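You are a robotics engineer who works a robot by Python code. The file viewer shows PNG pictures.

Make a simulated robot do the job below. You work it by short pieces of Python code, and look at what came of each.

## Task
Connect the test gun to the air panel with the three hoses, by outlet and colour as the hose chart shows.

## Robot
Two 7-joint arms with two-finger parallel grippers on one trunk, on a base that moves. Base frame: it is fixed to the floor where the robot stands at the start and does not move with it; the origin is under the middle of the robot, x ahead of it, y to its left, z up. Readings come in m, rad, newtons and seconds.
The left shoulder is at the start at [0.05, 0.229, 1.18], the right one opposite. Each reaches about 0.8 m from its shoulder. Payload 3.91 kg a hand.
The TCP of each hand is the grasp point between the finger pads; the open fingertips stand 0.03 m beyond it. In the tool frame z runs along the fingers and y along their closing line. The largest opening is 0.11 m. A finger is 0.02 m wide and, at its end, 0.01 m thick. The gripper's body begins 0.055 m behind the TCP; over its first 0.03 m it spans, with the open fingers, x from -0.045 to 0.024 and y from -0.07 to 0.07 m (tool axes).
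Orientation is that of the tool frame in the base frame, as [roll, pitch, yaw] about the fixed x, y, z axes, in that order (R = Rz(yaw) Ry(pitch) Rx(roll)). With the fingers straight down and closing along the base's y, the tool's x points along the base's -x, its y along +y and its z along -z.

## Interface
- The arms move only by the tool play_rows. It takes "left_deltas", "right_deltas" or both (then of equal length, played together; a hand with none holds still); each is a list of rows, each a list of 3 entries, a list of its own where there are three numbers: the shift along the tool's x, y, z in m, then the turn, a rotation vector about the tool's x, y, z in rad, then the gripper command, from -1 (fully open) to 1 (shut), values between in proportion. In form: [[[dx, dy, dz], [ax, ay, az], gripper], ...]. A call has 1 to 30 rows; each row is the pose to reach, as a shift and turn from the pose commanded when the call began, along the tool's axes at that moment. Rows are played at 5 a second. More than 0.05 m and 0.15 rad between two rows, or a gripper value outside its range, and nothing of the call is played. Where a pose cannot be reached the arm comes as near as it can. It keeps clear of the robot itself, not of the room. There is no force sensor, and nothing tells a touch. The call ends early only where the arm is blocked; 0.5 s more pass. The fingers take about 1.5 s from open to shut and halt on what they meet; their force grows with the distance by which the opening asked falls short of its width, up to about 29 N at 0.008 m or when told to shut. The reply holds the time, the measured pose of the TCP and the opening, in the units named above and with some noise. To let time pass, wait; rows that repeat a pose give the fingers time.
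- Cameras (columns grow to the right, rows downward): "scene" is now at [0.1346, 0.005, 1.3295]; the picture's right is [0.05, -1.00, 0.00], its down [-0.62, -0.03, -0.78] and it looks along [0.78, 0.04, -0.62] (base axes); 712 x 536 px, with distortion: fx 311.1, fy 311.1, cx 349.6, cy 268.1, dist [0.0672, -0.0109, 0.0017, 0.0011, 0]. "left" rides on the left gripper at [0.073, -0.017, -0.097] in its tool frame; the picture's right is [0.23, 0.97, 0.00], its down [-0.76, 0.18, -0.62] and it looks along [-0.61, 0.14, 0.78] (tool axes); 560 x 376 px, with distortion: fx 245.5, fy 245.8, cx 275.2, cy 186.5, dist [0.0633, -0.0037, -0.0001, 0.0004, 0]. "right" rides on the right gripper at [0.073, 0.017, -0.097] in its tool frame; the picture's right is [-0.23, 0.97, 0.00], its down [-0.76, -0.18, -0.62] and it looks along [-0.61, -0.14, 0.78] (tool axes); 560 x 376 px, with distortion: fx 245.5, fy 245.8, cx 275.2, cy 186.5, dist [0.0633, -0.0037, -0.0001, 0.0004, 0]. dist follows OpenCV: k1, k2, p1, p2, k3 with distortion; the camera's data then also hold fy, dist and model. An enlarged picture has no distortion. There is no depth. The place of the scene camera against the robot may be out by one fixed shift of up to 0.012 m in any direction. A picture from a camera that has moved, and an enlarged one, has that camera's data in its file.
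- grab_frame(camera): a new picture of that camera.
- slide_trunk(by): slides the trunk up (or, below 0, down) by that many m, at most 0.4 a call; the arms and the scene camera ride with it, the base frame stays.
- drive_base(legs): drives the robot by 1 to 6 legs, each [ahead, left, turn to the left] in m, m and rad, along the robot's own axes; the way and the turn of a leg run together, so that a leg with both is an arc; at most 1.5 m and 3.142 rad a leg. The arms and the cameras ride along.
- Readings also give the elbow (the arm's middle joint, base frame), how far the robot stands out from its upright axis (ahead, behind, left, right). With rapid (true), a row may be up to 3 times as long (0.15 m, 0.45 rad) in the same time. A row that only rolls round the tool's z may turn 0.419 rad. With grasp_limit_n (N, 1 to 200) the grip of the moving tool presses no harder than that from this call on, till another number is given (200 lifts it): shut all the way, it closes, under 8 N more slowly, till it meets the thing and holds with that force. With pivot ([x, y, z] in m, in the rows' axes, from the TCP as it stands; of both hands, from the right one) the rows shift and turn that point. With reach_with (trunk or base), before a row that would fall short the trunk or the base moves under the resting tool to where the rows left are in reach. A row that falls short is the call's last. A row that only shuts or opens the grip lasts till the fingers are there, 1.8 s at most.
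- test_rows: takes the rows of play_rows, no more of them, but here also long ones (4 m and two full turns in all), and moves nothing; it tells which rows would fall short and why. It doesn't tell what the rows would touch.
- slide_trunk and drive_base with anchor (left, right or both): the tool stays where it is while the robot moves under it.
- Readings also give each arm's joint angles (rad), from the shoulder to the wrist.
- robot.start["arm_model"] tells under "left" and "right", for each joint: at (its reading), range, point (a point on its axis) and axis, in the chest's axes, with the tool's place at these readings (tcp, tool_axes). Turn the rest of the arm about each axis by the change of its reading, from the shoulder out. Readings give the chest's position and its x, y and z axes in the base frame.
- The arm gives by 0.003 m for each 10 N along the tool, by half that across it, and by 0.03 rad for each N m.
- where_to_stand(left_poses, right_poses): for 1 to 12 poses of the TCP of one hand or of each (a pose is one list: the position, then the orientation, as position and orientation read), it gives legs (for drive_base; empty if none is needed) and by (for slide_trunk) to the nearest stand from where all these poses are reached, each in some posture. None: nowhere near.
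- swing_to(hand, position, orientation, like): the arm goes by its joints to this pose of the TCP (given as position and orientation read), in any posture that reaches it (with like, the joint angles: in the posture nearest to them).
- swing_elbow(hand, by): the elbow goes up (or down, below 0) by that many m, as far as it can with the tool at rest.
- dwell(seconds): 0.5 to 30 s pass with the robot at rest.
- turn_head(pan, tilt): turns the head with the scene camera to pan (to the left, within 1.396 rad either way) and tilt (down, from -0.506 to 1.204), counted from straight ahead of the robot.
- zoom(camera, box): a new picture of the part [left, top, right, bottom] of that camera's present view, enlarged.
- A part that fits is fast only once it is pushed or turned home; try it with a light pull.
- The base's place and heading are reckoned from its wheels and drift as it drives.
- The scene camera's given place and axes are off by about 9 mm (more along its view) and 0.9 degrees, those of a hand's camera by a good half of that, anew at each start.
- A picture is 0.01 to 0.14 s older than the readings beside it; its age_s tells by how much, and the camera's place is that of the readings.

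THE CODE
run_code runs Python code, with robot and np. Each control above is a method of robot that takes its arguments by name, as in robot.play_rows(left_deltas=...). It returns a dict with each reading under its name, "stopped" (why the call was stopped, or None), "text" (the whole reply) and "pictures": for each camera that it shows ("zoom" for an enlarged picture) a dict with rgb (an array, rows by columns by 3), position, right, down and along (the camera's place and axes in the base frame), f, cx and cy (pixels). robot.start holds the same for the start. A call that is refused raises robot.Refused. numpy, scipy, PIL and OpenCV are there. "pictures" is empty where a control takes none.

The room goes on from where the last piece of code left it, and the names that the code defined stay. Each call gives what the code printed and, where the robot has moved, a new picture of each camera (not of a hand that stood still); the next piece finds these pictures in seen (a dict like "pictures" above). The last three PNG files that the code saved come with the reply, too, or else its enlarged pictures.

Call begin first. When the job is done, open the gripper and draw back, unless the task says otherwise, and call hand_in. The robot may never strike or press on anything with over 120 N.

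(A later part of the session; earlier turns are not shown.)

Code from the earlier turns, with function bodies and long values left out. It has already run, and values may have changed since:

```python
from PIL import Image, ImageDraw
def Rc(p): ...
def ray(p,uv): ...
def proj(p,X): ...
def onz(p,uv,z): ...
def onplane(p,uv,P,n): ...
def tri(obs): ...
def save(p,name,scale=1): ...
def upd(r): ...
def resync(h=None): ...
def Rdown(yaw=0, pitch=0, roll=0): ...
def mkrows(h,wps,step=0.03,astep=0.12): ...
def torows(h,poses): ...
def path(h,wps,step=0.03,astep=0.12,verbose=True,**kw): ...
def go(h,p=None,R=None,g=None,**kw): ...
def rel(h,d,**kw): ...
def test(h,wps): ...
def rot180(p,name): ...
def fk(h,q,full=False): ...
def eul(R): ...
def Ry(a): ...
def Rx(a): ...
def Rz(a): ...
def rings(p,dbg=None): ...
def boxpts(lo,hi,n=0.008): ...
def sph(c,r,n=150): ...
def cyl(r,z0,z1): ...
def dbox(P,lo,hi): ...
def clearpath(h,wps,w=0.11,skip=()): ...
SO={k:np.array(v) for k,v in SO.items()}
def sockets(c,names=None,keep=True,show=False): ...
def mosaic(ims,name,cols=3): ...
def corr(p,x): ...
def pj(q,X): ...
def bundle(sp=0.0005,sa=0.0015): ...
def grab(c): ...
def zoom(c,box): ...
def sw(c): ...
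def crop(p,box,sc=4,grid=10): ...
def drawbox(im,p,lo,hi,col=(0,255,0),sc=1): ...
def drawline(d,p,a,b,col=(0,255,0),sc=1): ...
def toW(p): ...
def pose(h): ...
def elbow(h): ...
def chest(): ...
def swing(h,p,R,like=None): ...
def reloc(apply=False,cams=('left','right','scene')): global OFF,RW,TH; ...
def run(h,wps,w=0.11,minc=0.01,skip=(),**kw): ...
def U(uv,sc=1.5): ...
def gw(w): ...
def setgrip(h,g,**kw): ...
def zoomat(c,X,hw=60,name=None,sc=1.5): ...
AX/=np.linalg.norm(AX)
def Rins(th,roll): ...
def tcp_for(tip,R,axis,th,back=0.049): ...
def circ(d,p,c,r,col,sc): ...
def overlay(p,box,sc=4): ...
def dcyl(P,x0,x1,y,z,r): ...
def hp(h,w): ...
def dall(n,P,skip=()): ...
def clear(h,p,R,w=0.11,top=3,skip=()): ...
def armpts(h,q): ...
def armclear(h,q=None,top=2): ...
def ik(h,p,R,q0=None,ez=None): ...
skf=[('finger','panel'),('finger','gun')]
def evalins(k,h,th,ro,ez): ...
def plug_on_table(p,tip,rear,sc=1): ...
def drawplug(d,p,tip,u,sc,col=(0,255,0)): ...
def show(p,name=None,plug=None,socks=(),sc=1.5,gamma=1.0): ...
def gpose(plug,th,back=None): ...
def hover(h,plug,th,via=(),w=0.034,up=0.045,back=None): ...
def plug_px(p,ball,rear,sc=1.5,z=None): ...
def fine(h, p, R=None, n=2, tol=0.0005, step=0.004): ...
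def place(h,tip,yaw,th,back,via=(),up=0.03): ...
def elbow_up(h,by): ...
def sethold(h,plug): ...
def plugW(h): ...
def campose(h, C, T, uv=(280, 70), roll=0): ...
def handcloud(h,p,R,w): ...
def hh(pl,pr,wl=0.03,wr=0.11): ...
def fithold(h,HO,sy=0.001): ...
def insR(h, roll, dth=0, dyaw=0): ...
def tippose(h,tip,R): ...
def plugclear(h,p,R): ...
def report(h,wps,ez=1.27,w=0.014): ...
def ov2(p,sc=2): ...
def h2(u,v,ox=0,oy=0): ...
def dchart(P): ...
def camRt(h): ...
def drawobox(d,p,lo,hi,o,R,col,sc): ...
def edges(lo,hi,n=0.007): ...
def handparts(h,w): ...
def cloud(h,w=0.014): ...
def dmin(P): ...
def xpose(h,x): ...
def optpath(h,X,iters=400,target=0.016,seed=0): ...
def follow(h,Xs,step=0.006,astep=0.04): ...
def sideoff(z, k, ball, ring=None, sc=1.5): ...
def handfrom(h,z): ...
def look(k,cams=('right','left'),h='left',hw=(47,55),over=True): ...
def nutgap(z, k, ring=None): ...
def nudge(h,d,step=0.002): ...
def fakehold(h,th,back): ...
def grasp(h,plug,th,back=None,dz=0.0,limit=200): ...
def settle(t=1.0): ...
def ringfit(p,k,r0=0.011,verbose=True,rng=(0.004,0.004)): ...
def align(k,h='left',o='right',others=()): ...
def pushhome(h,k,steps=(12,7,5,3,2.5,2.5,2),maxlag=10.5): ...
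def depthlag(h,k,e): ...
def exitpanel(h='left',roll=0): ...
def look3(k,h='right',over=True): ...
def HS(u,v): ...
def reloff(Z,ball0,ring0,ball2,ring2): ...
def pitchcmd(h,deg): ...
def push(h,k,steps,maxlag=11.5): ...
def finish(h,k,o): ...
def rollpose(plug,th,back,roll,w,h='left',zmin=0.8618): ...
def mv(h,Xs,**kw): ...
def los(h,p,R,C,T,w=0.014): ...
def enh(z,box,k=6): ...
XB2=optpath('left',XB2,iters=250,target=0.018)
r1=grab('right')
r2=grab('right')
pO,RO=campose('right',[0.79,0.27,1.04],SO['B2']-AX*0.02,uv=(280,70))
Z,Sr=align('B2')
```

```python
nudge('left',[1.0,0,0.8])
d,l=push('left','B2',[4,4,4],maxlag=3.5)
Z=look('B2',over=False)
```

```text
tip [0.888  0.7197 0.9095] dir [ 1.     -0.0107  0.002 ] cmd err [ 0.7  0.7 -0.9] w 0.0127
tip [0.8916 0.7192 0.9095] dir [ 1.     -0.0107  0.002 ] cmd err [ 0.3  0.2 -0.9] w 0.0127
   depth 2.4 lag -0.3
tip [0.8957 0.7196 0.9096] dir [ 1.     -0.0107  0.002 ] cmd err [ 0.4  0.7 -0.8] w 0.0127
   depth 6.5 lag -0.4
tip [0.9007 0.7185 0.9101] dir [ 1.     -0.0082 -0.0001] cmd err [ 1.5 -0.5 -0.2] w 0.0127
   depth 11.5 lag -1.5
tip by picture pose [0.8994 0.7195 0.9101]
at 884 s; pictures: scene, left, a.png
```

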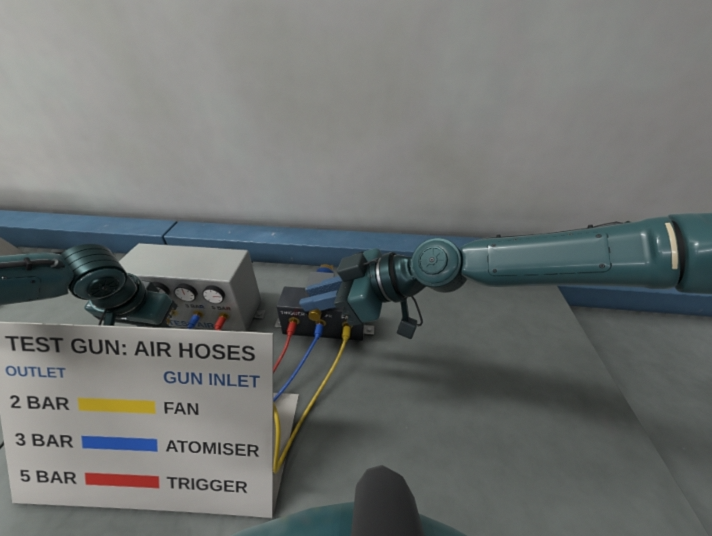

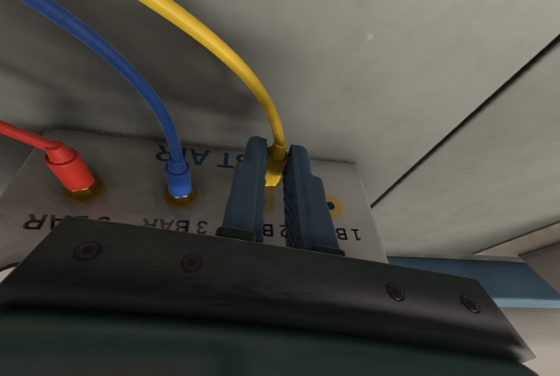

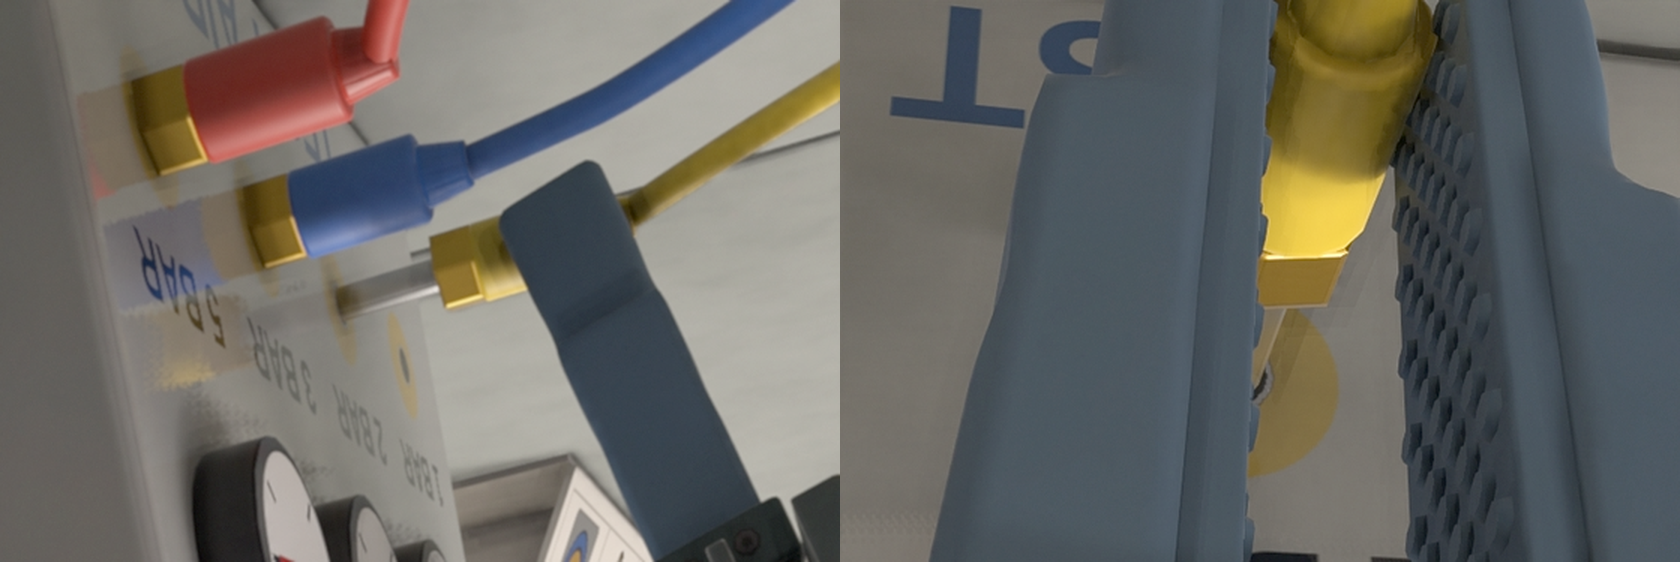

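```python
d,l=push('left','B2',[9],maxlag=8)
pitchcmd('left',1.1)
d,l=push('left','B2',[7,4,3,3,2.5],maxlag=13.5)
Z=look('B2',over=False); print(clear('left',*pose('left'),0.014,2,skf))
```

```text
tip [0.9076 0.7193 0.9091] dir [ 1.     -0.0082 -0.0031] cmd err [-0.6  0.3 -1. ] w 0.0127
   depth 18.3 lag 0.6
tip [0.9093 0.7188 0.9082] dir [ 1.     -0.0082  0.0049] cmd err [-5.6 -0.2 -1.8] w 0.0127
   depth 20.1 lag 5.6
tip [0.9109 0.7198 0.9088] dir [ 1.     -0.0077 -0.002 ] cmd err [-7.8  0.7 -0.8] w 0.0127
   depth 21.6 lag 7.8
tip [0.9108 0.7202 0.9078] dir [ 1.     -0.0051 -0.0109] cmd err [-10.7   0.9  -1.2] w 0.0127
   depth 21.6 lag 10.7
tip [0.9138 0.7202 0.9083] dir [ 1.     -0.0031 -0.0099] cmd err [-10.7   0.8  -0.8] w 0.0127
   depth 24.6 lag 10.7
tip [0.9183 0.7201 0.9082] dir [ 1.     -0.0056 -0.008 ] cmd err [-8.7  0.9 -1. ] w 0.0127
   depth 29.1 lag 8.7
tip by picture pose [0.9174 0.7193 0.9081]
[(0.0057, 'box', 'gB2'), (0.0064, 'box', 'panel')]
at 893 s; pictures: scene, left, a.png
```

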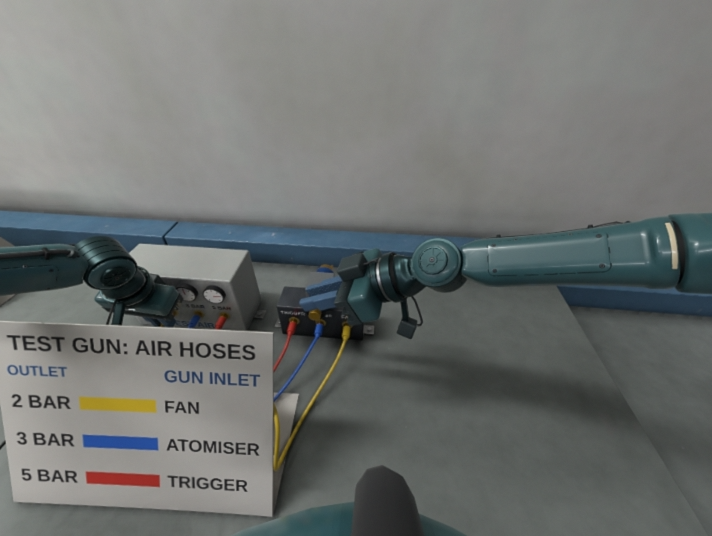

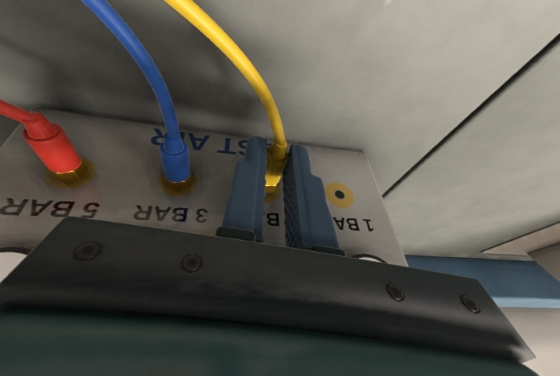

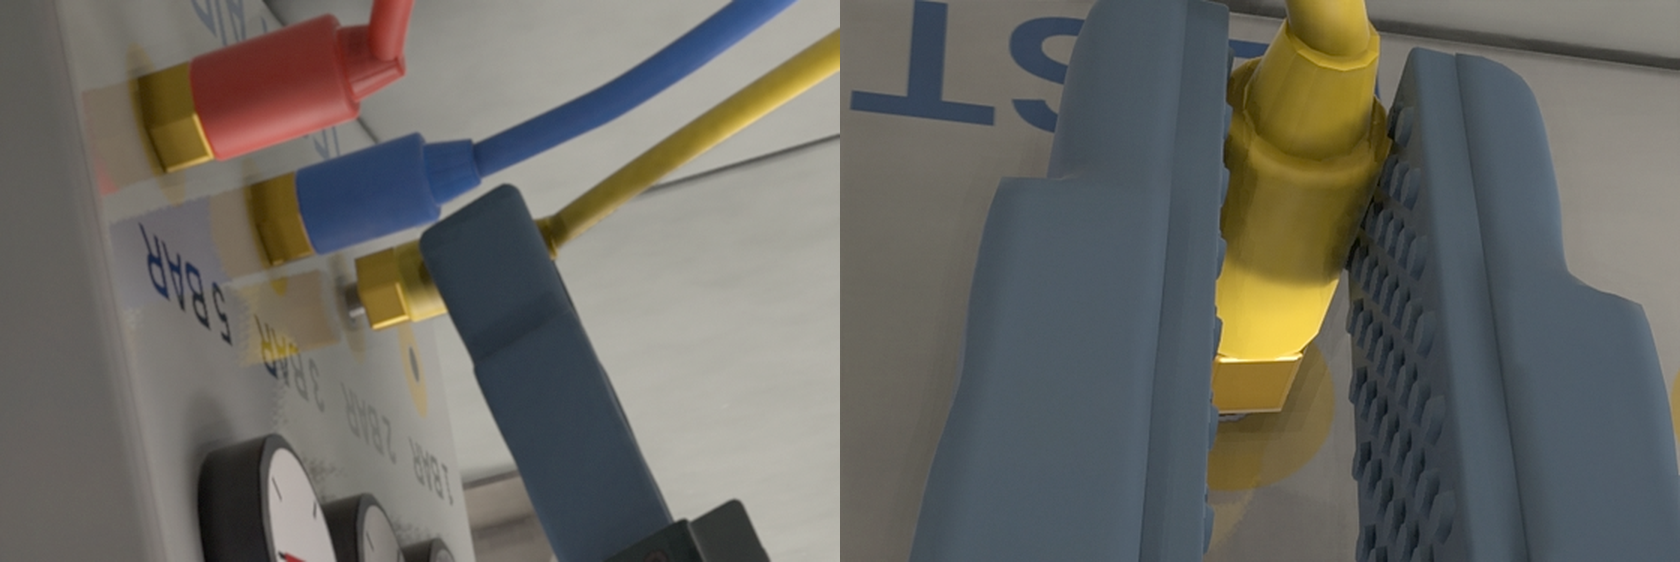

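```python
d,l=push('left','B2',[2,1.5,1.5],maxlag=11.5)
Z=look('B2',over=False); print(clear('left',*pose('left'),0.014,2,skf))
zoomat('right',np.array([0.87,0.72,1.0]),47,'b.png')
```

```text
tip [0.92   0.719  0.9086] dir [ 1.     -0.0056 -0.01  ] cmd err [-9.  -0.1 -0.5] w 0.0127
   depth 30.7 lag 9.0
tip [0.9204 0.72   0.9084] dir [ 1.     -0.0056 -0.01  ] cmd err [-10.2   0.9  -0.7] w 0.0127
   depth 31.1 lag 10.2
tip [0.9213 0.719  0.9081] dir [ 1.     -0.0069 -0.01  ] cmd err [-10.7  -0.   -1. ] w 0.0127
   depth 32.1 lag 10.7
tip by picture pose [0.9197 0.7185 0.9093]
[(0.0032, 'box', 'panel'), (0.0057, 'box', 'gB2')]
at 897 s; pictures: scene, left, a.png, b.png
```

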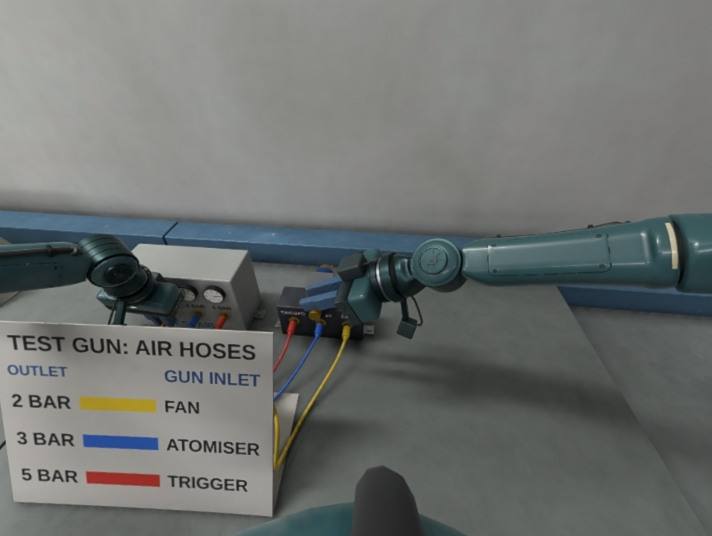

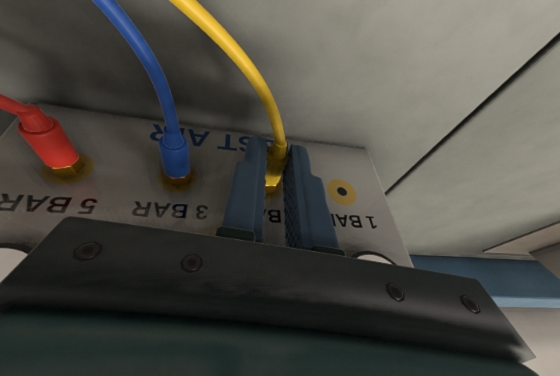

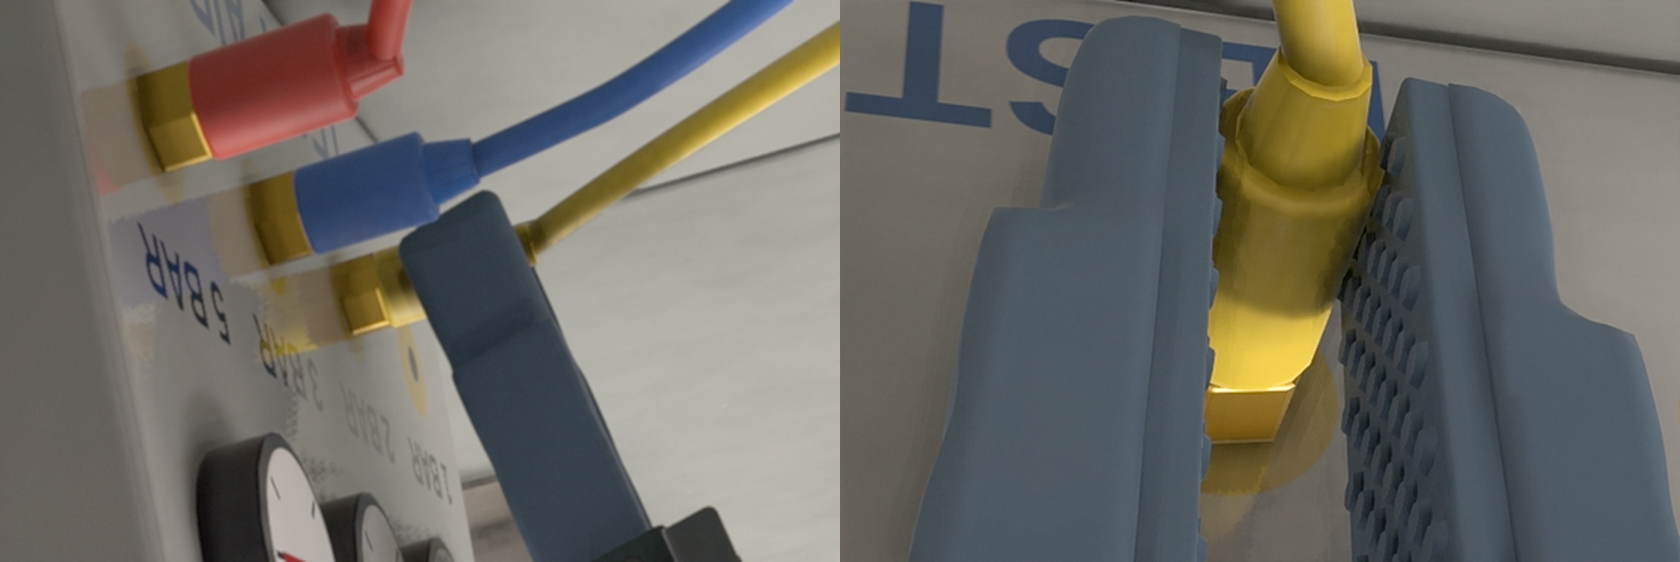

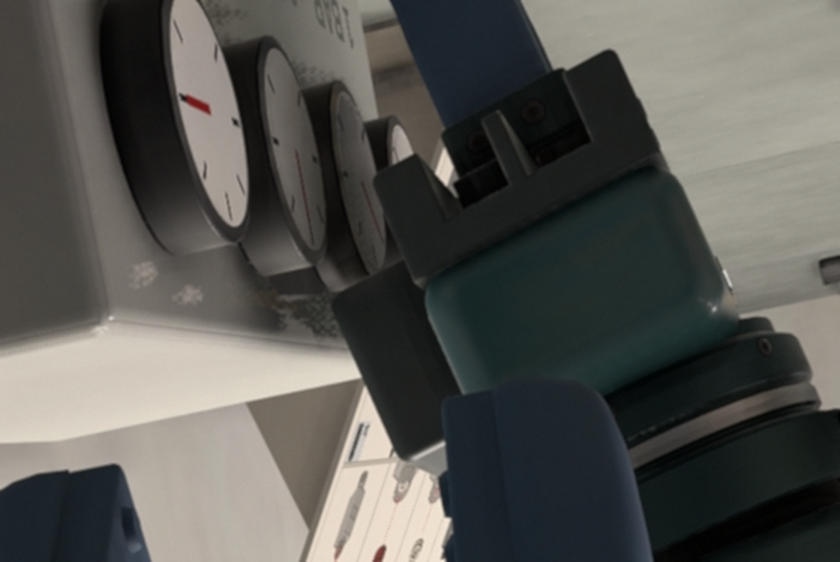

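```python
finish('left','B2','right')
```

```text
tip [0.9216 0.7191 0.9078] dir [ 0.9999 -0.0069 -0.014 ] cmd err [-11.8   0.1  -1. ] w 0.0127
   depth 32.4 lag 11.8
tip [0.9218 0.719  0.9091] dir [ 0.9999 -0.0086  0.011 ] cmd err [-0.9 -0.  -1.3] w 0.0127
tip [0.9217 0.719  0.9088] dir [ 1.     -0.0072 -0.0001] cmd err [ 1.8  0.  -1.5] w 0.0127
tip [0.9218 0.719  0.9089] dir [ 1.     -0.0072 -0.0021] cmd err [-1.1  0.1 -1.3] w 0.0127
left width 0.0237
at 903 s; pictures: scene, left, a.png
```

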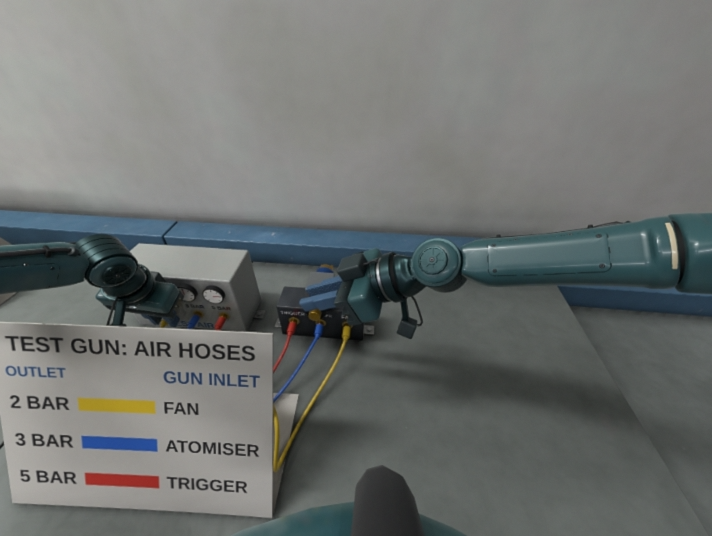

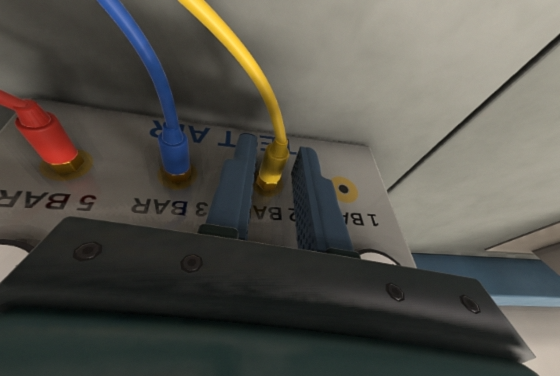

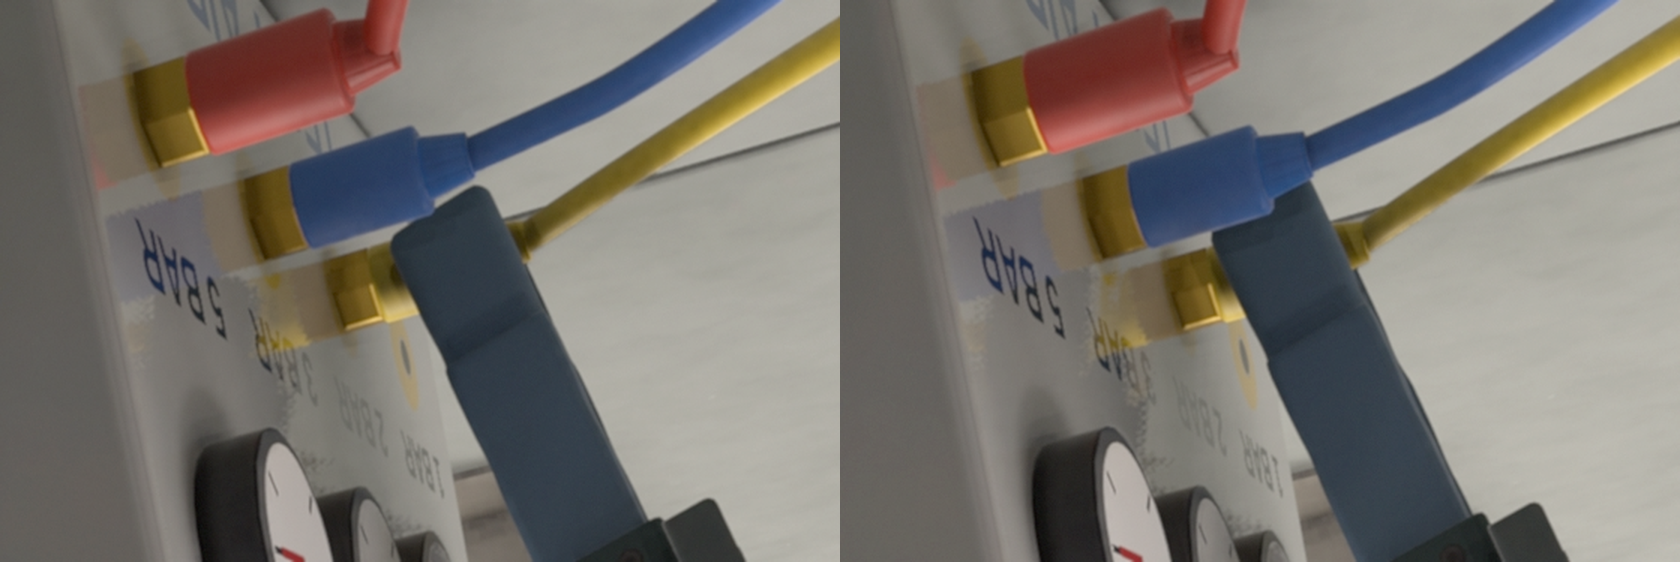

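```python
wp=exitpanel('left',roll=7); run('left',wp,w=0.024,skip=skf,step=0.008,astep=0.04,minc=0.006); settle(0.8)
z=zoomat('right',SO['B3']-AX*0.015,47); Image.fromarray(show(z,gamma=0.75)).rotate(180).save('a.png')
z=zoomat('left',SO['B3'],110); Image.fromarray(show(z,gamma=0.75,sc=2)).rotate(180).save('b.png')
```

```text
(-0.014, -0.018, 16, 3) [0.0097 0.0176 0.0199 0.0239 0.0214 0.0233 0.026  0.0263]
clear ((0.0097, 'box', 'panel'), 0) every row is in reach
left at [0.8417 0.7161 1.1251] err [ 0.0005 -0.0002 -0.    ] aerr 0.003 w 0.0237 t 909.2
at 910 s; pictures: scene, left, a.png, b.png
```

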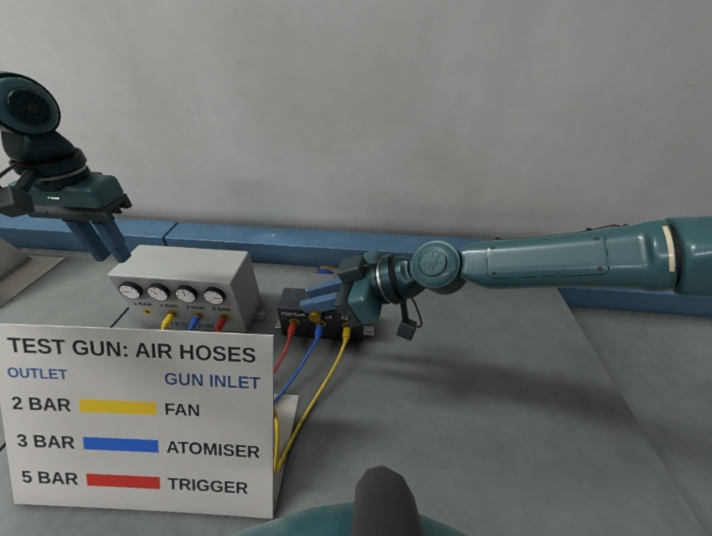

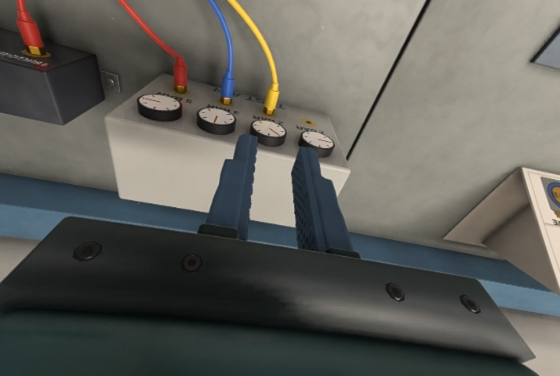

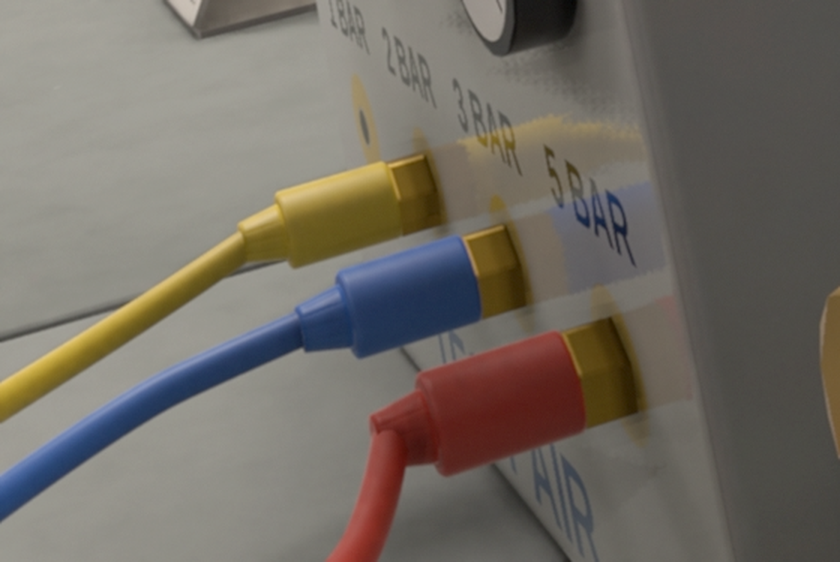

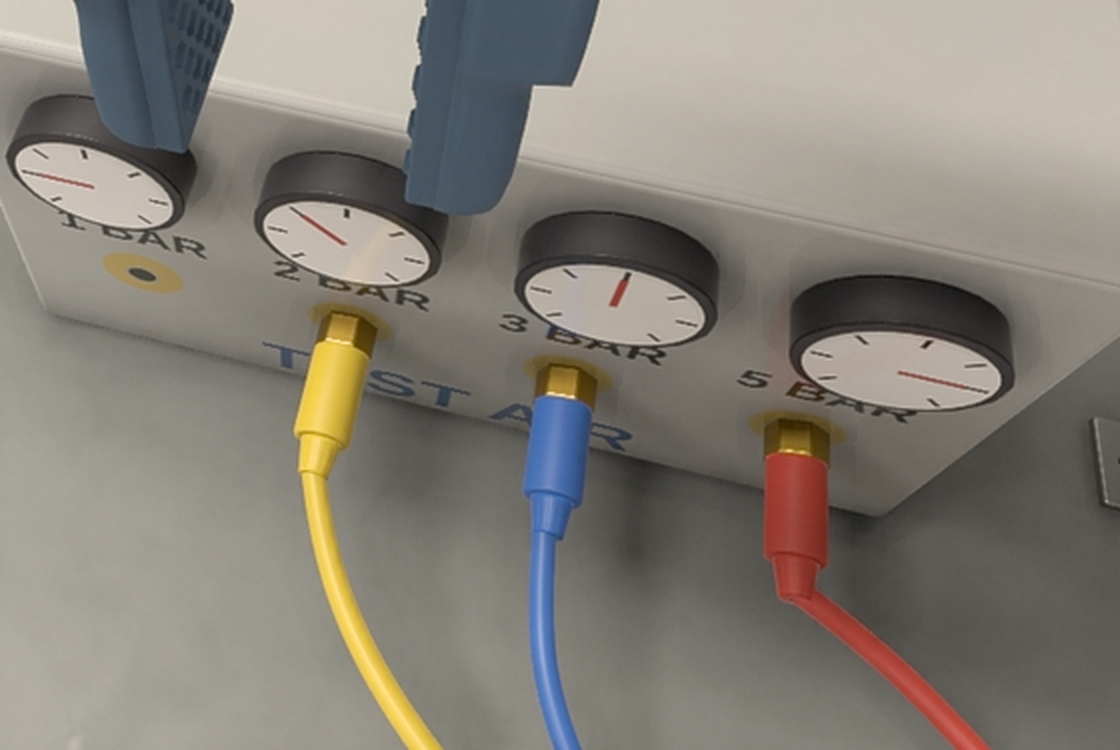

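```python
pO,RO=campose('right',[0.835,0.15,0.99],SO['ATO']-AX*0.02,uv=(280,65)); print(clear('right',pO,RO,0.02))
run('right',[(np.array([0.83,0.28,1.06]),RO),(pO,RO)],w=0.02,step=0.02); settle(0.7)
z=zoomat('right',SO['ATO']-AX*0.02,70); Image.fromarray(show(z,gamma=0.7,sc=2)).rotate(180).save('a.png')
run('right',[(np.array([0.78,0.10,1.08]),RO),(np.array([0.70,-0.08,1.12]),Rdown(30,15))],w=0.02,step=0.025,astep=0.1)
run('left',[(np.array([0.80,0.74,1.22]),Rdown(0,5))],w=0.024,step=0.02)
setgrip('right',-1); setgrip('left',-1); upd(robot.dwell(seconds=5))
print(clear('left',*pose('left')),clear('right',*pose('right')),armclear('left'),armclear('right'))
s=grab('scene'); z=zoom('scene',[0,230,400,531]); show(z,'b.png',sc=2)
s0=robot.start['pictures']['scene']; Image.fromarray(np.array(s0['rgb'],np.uint8)).resize((1424,1072),Image.LANCZOS).save('c.png')
for P in ([0.717,0.425,1.0915],[0.709,0.787,1.0915],[0.5915,0.425,0.861],SO['FAN'],SO['B1']): print(P,'start px x2',np.round(proj(s0,np.array(P))*2),'now',np.round(proj(s,np.array(P))))
```

```text
[(0.0489, 'finger', 'gun'), (0.0901, 'finger', 'head'), (0.0906, 'finger', 'barrel')]
clear ((0.0417, 'finger', 'barrel'), 0) every row is in reach
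right at [0.8639 0.2685 1.006 ] err [ 0.0005  0.0003 -0.0001] aerr 0.005 w 0.0193 t 912.3
clear ((0.0592, 'finger', 'gun'), 0) every row is in reach
right at [ 0.7014 -0.0804  1.1186] err [ 0.0014 -0.0004 -0.0014] aerr 0.002 w 0.0193 t 918.0
clear ((0.1035, 'finger', 'panel'), 0) every row is in reach
left at [0.8004 0.7397 1.2201] err [ 0.0004 -0.0003  0.0001] aerr 0.007 w 0.0237 t 919.8
right width 0.1099
left width 0.1101
[(0.1246, 'finger', 'chart'), (0.1881, 'body', 'chart'), (0.1949, 'finger', 'panel')] [(0.2259, 'finger', 'table'), (0.3044, 'body', 'table'), (0.3217, 'box', 'table')] [(0.2322, 'elb', 'chart'), (0.2338, 'fore', 'chart')] [(0.3563, 'elb', 'table'), (0.3749, 'fore', 'table')]
[0.717, 0.425, 1.0915] start px x2 [295. 342.] now [274. 336.]
[0.709, 0.787, 1.0915] start px x2 [-103.  331.] now [-15. 323.]
[0.5915, 0.425, 0.861] start px x2 [319. 604.] now [273. 516.]
[0.8866 0.3528 0.9101] start px x2 [473. 428.] now [347. 326.]
[0.8895 0.7749 0.9096] start px x2 [161. 417.] now [146. 311.]
at 929 s; pictures: scene, right, left, a.png, b.png, c.png
```

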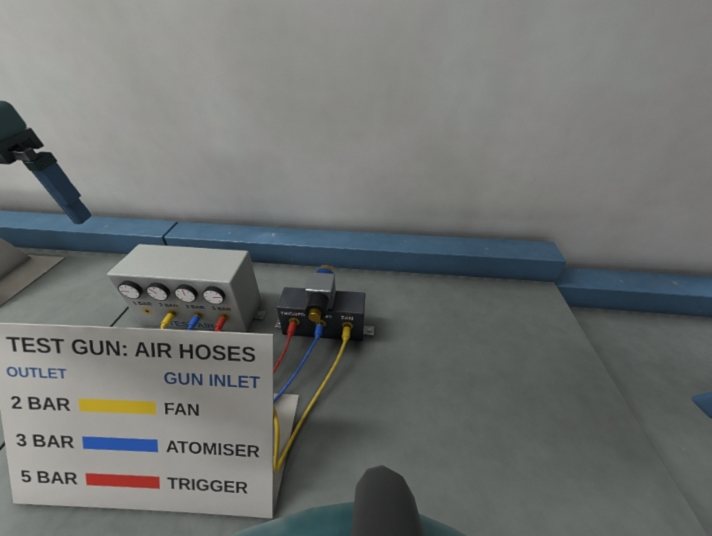

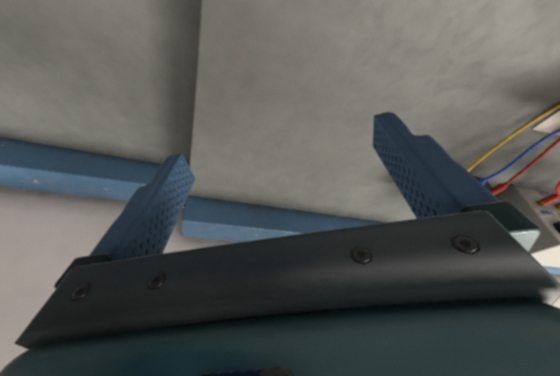

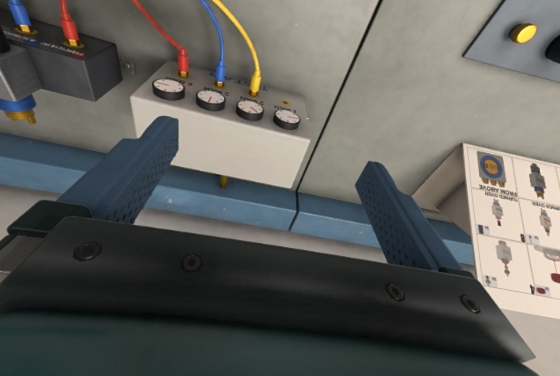

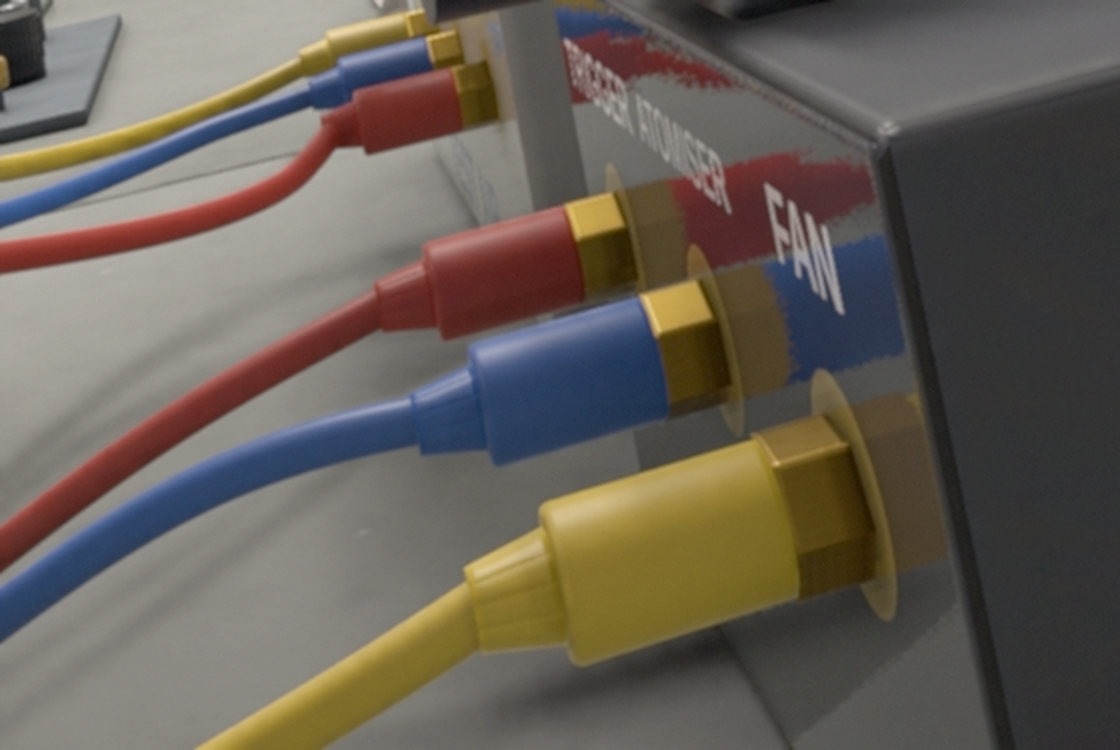

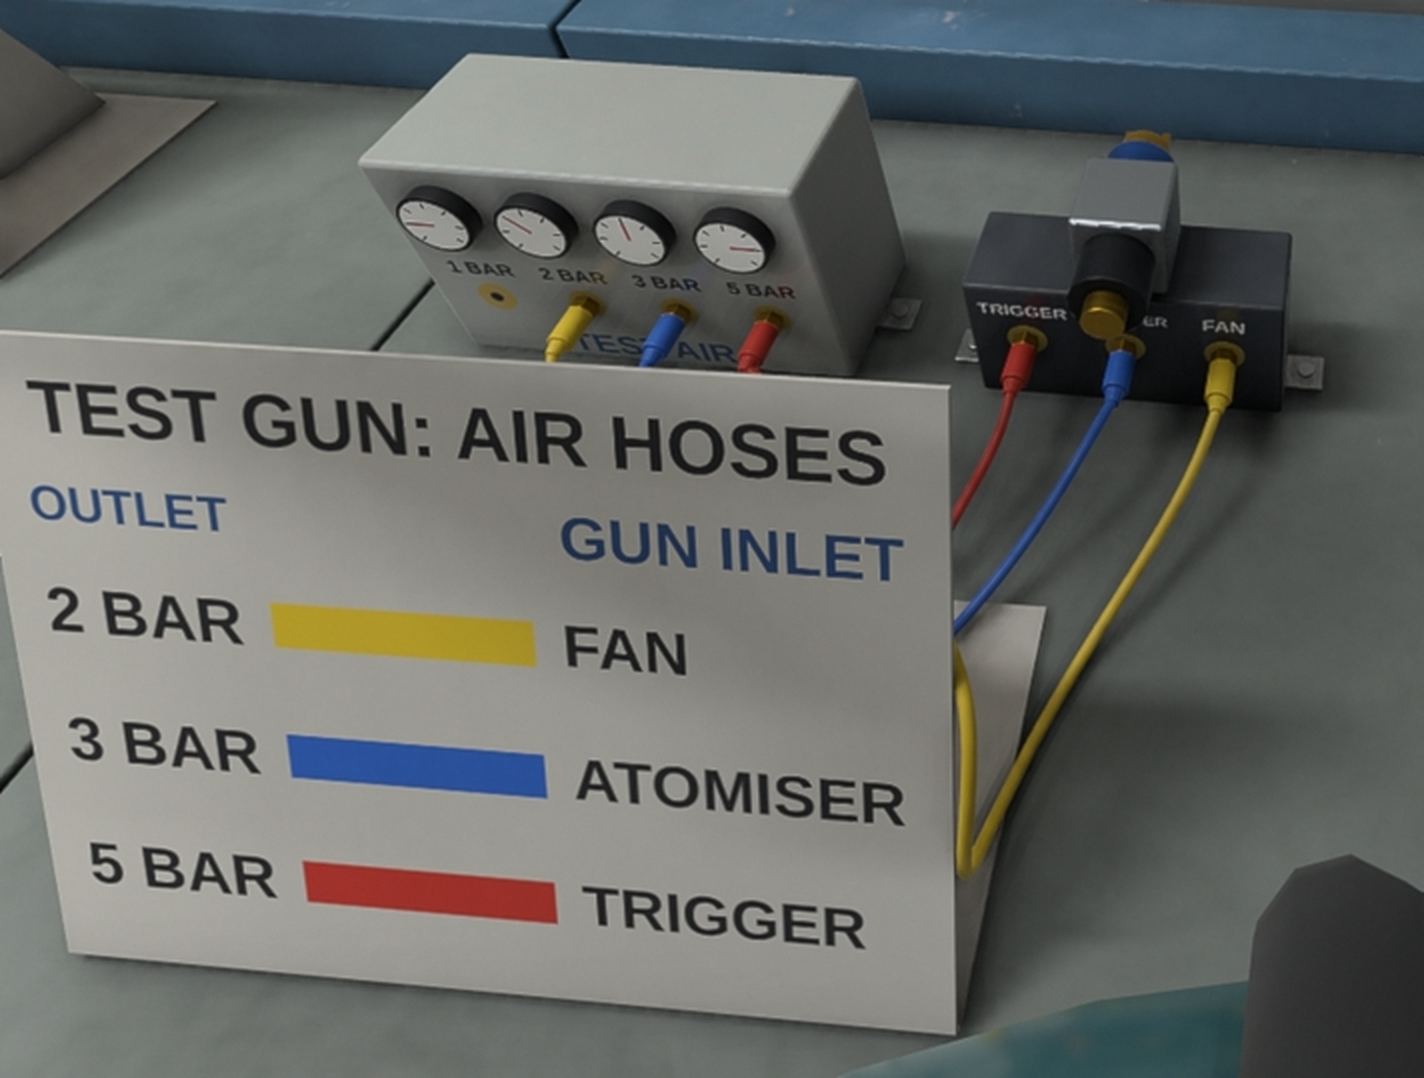

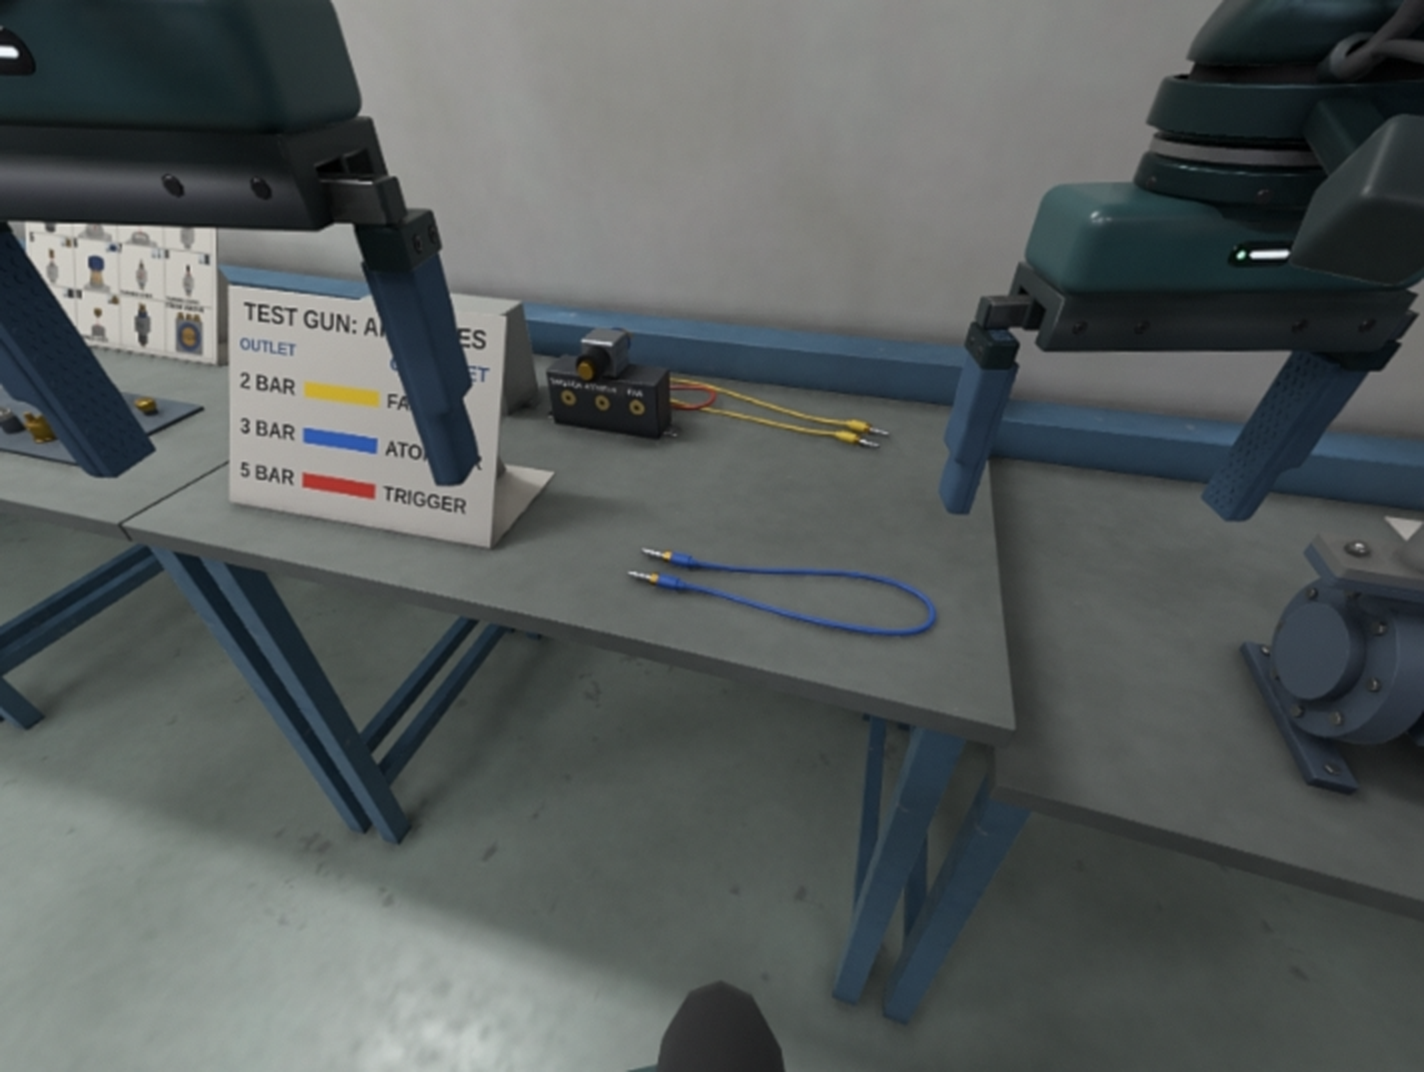

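Request:
hand_in()

```text
Handed in.
```

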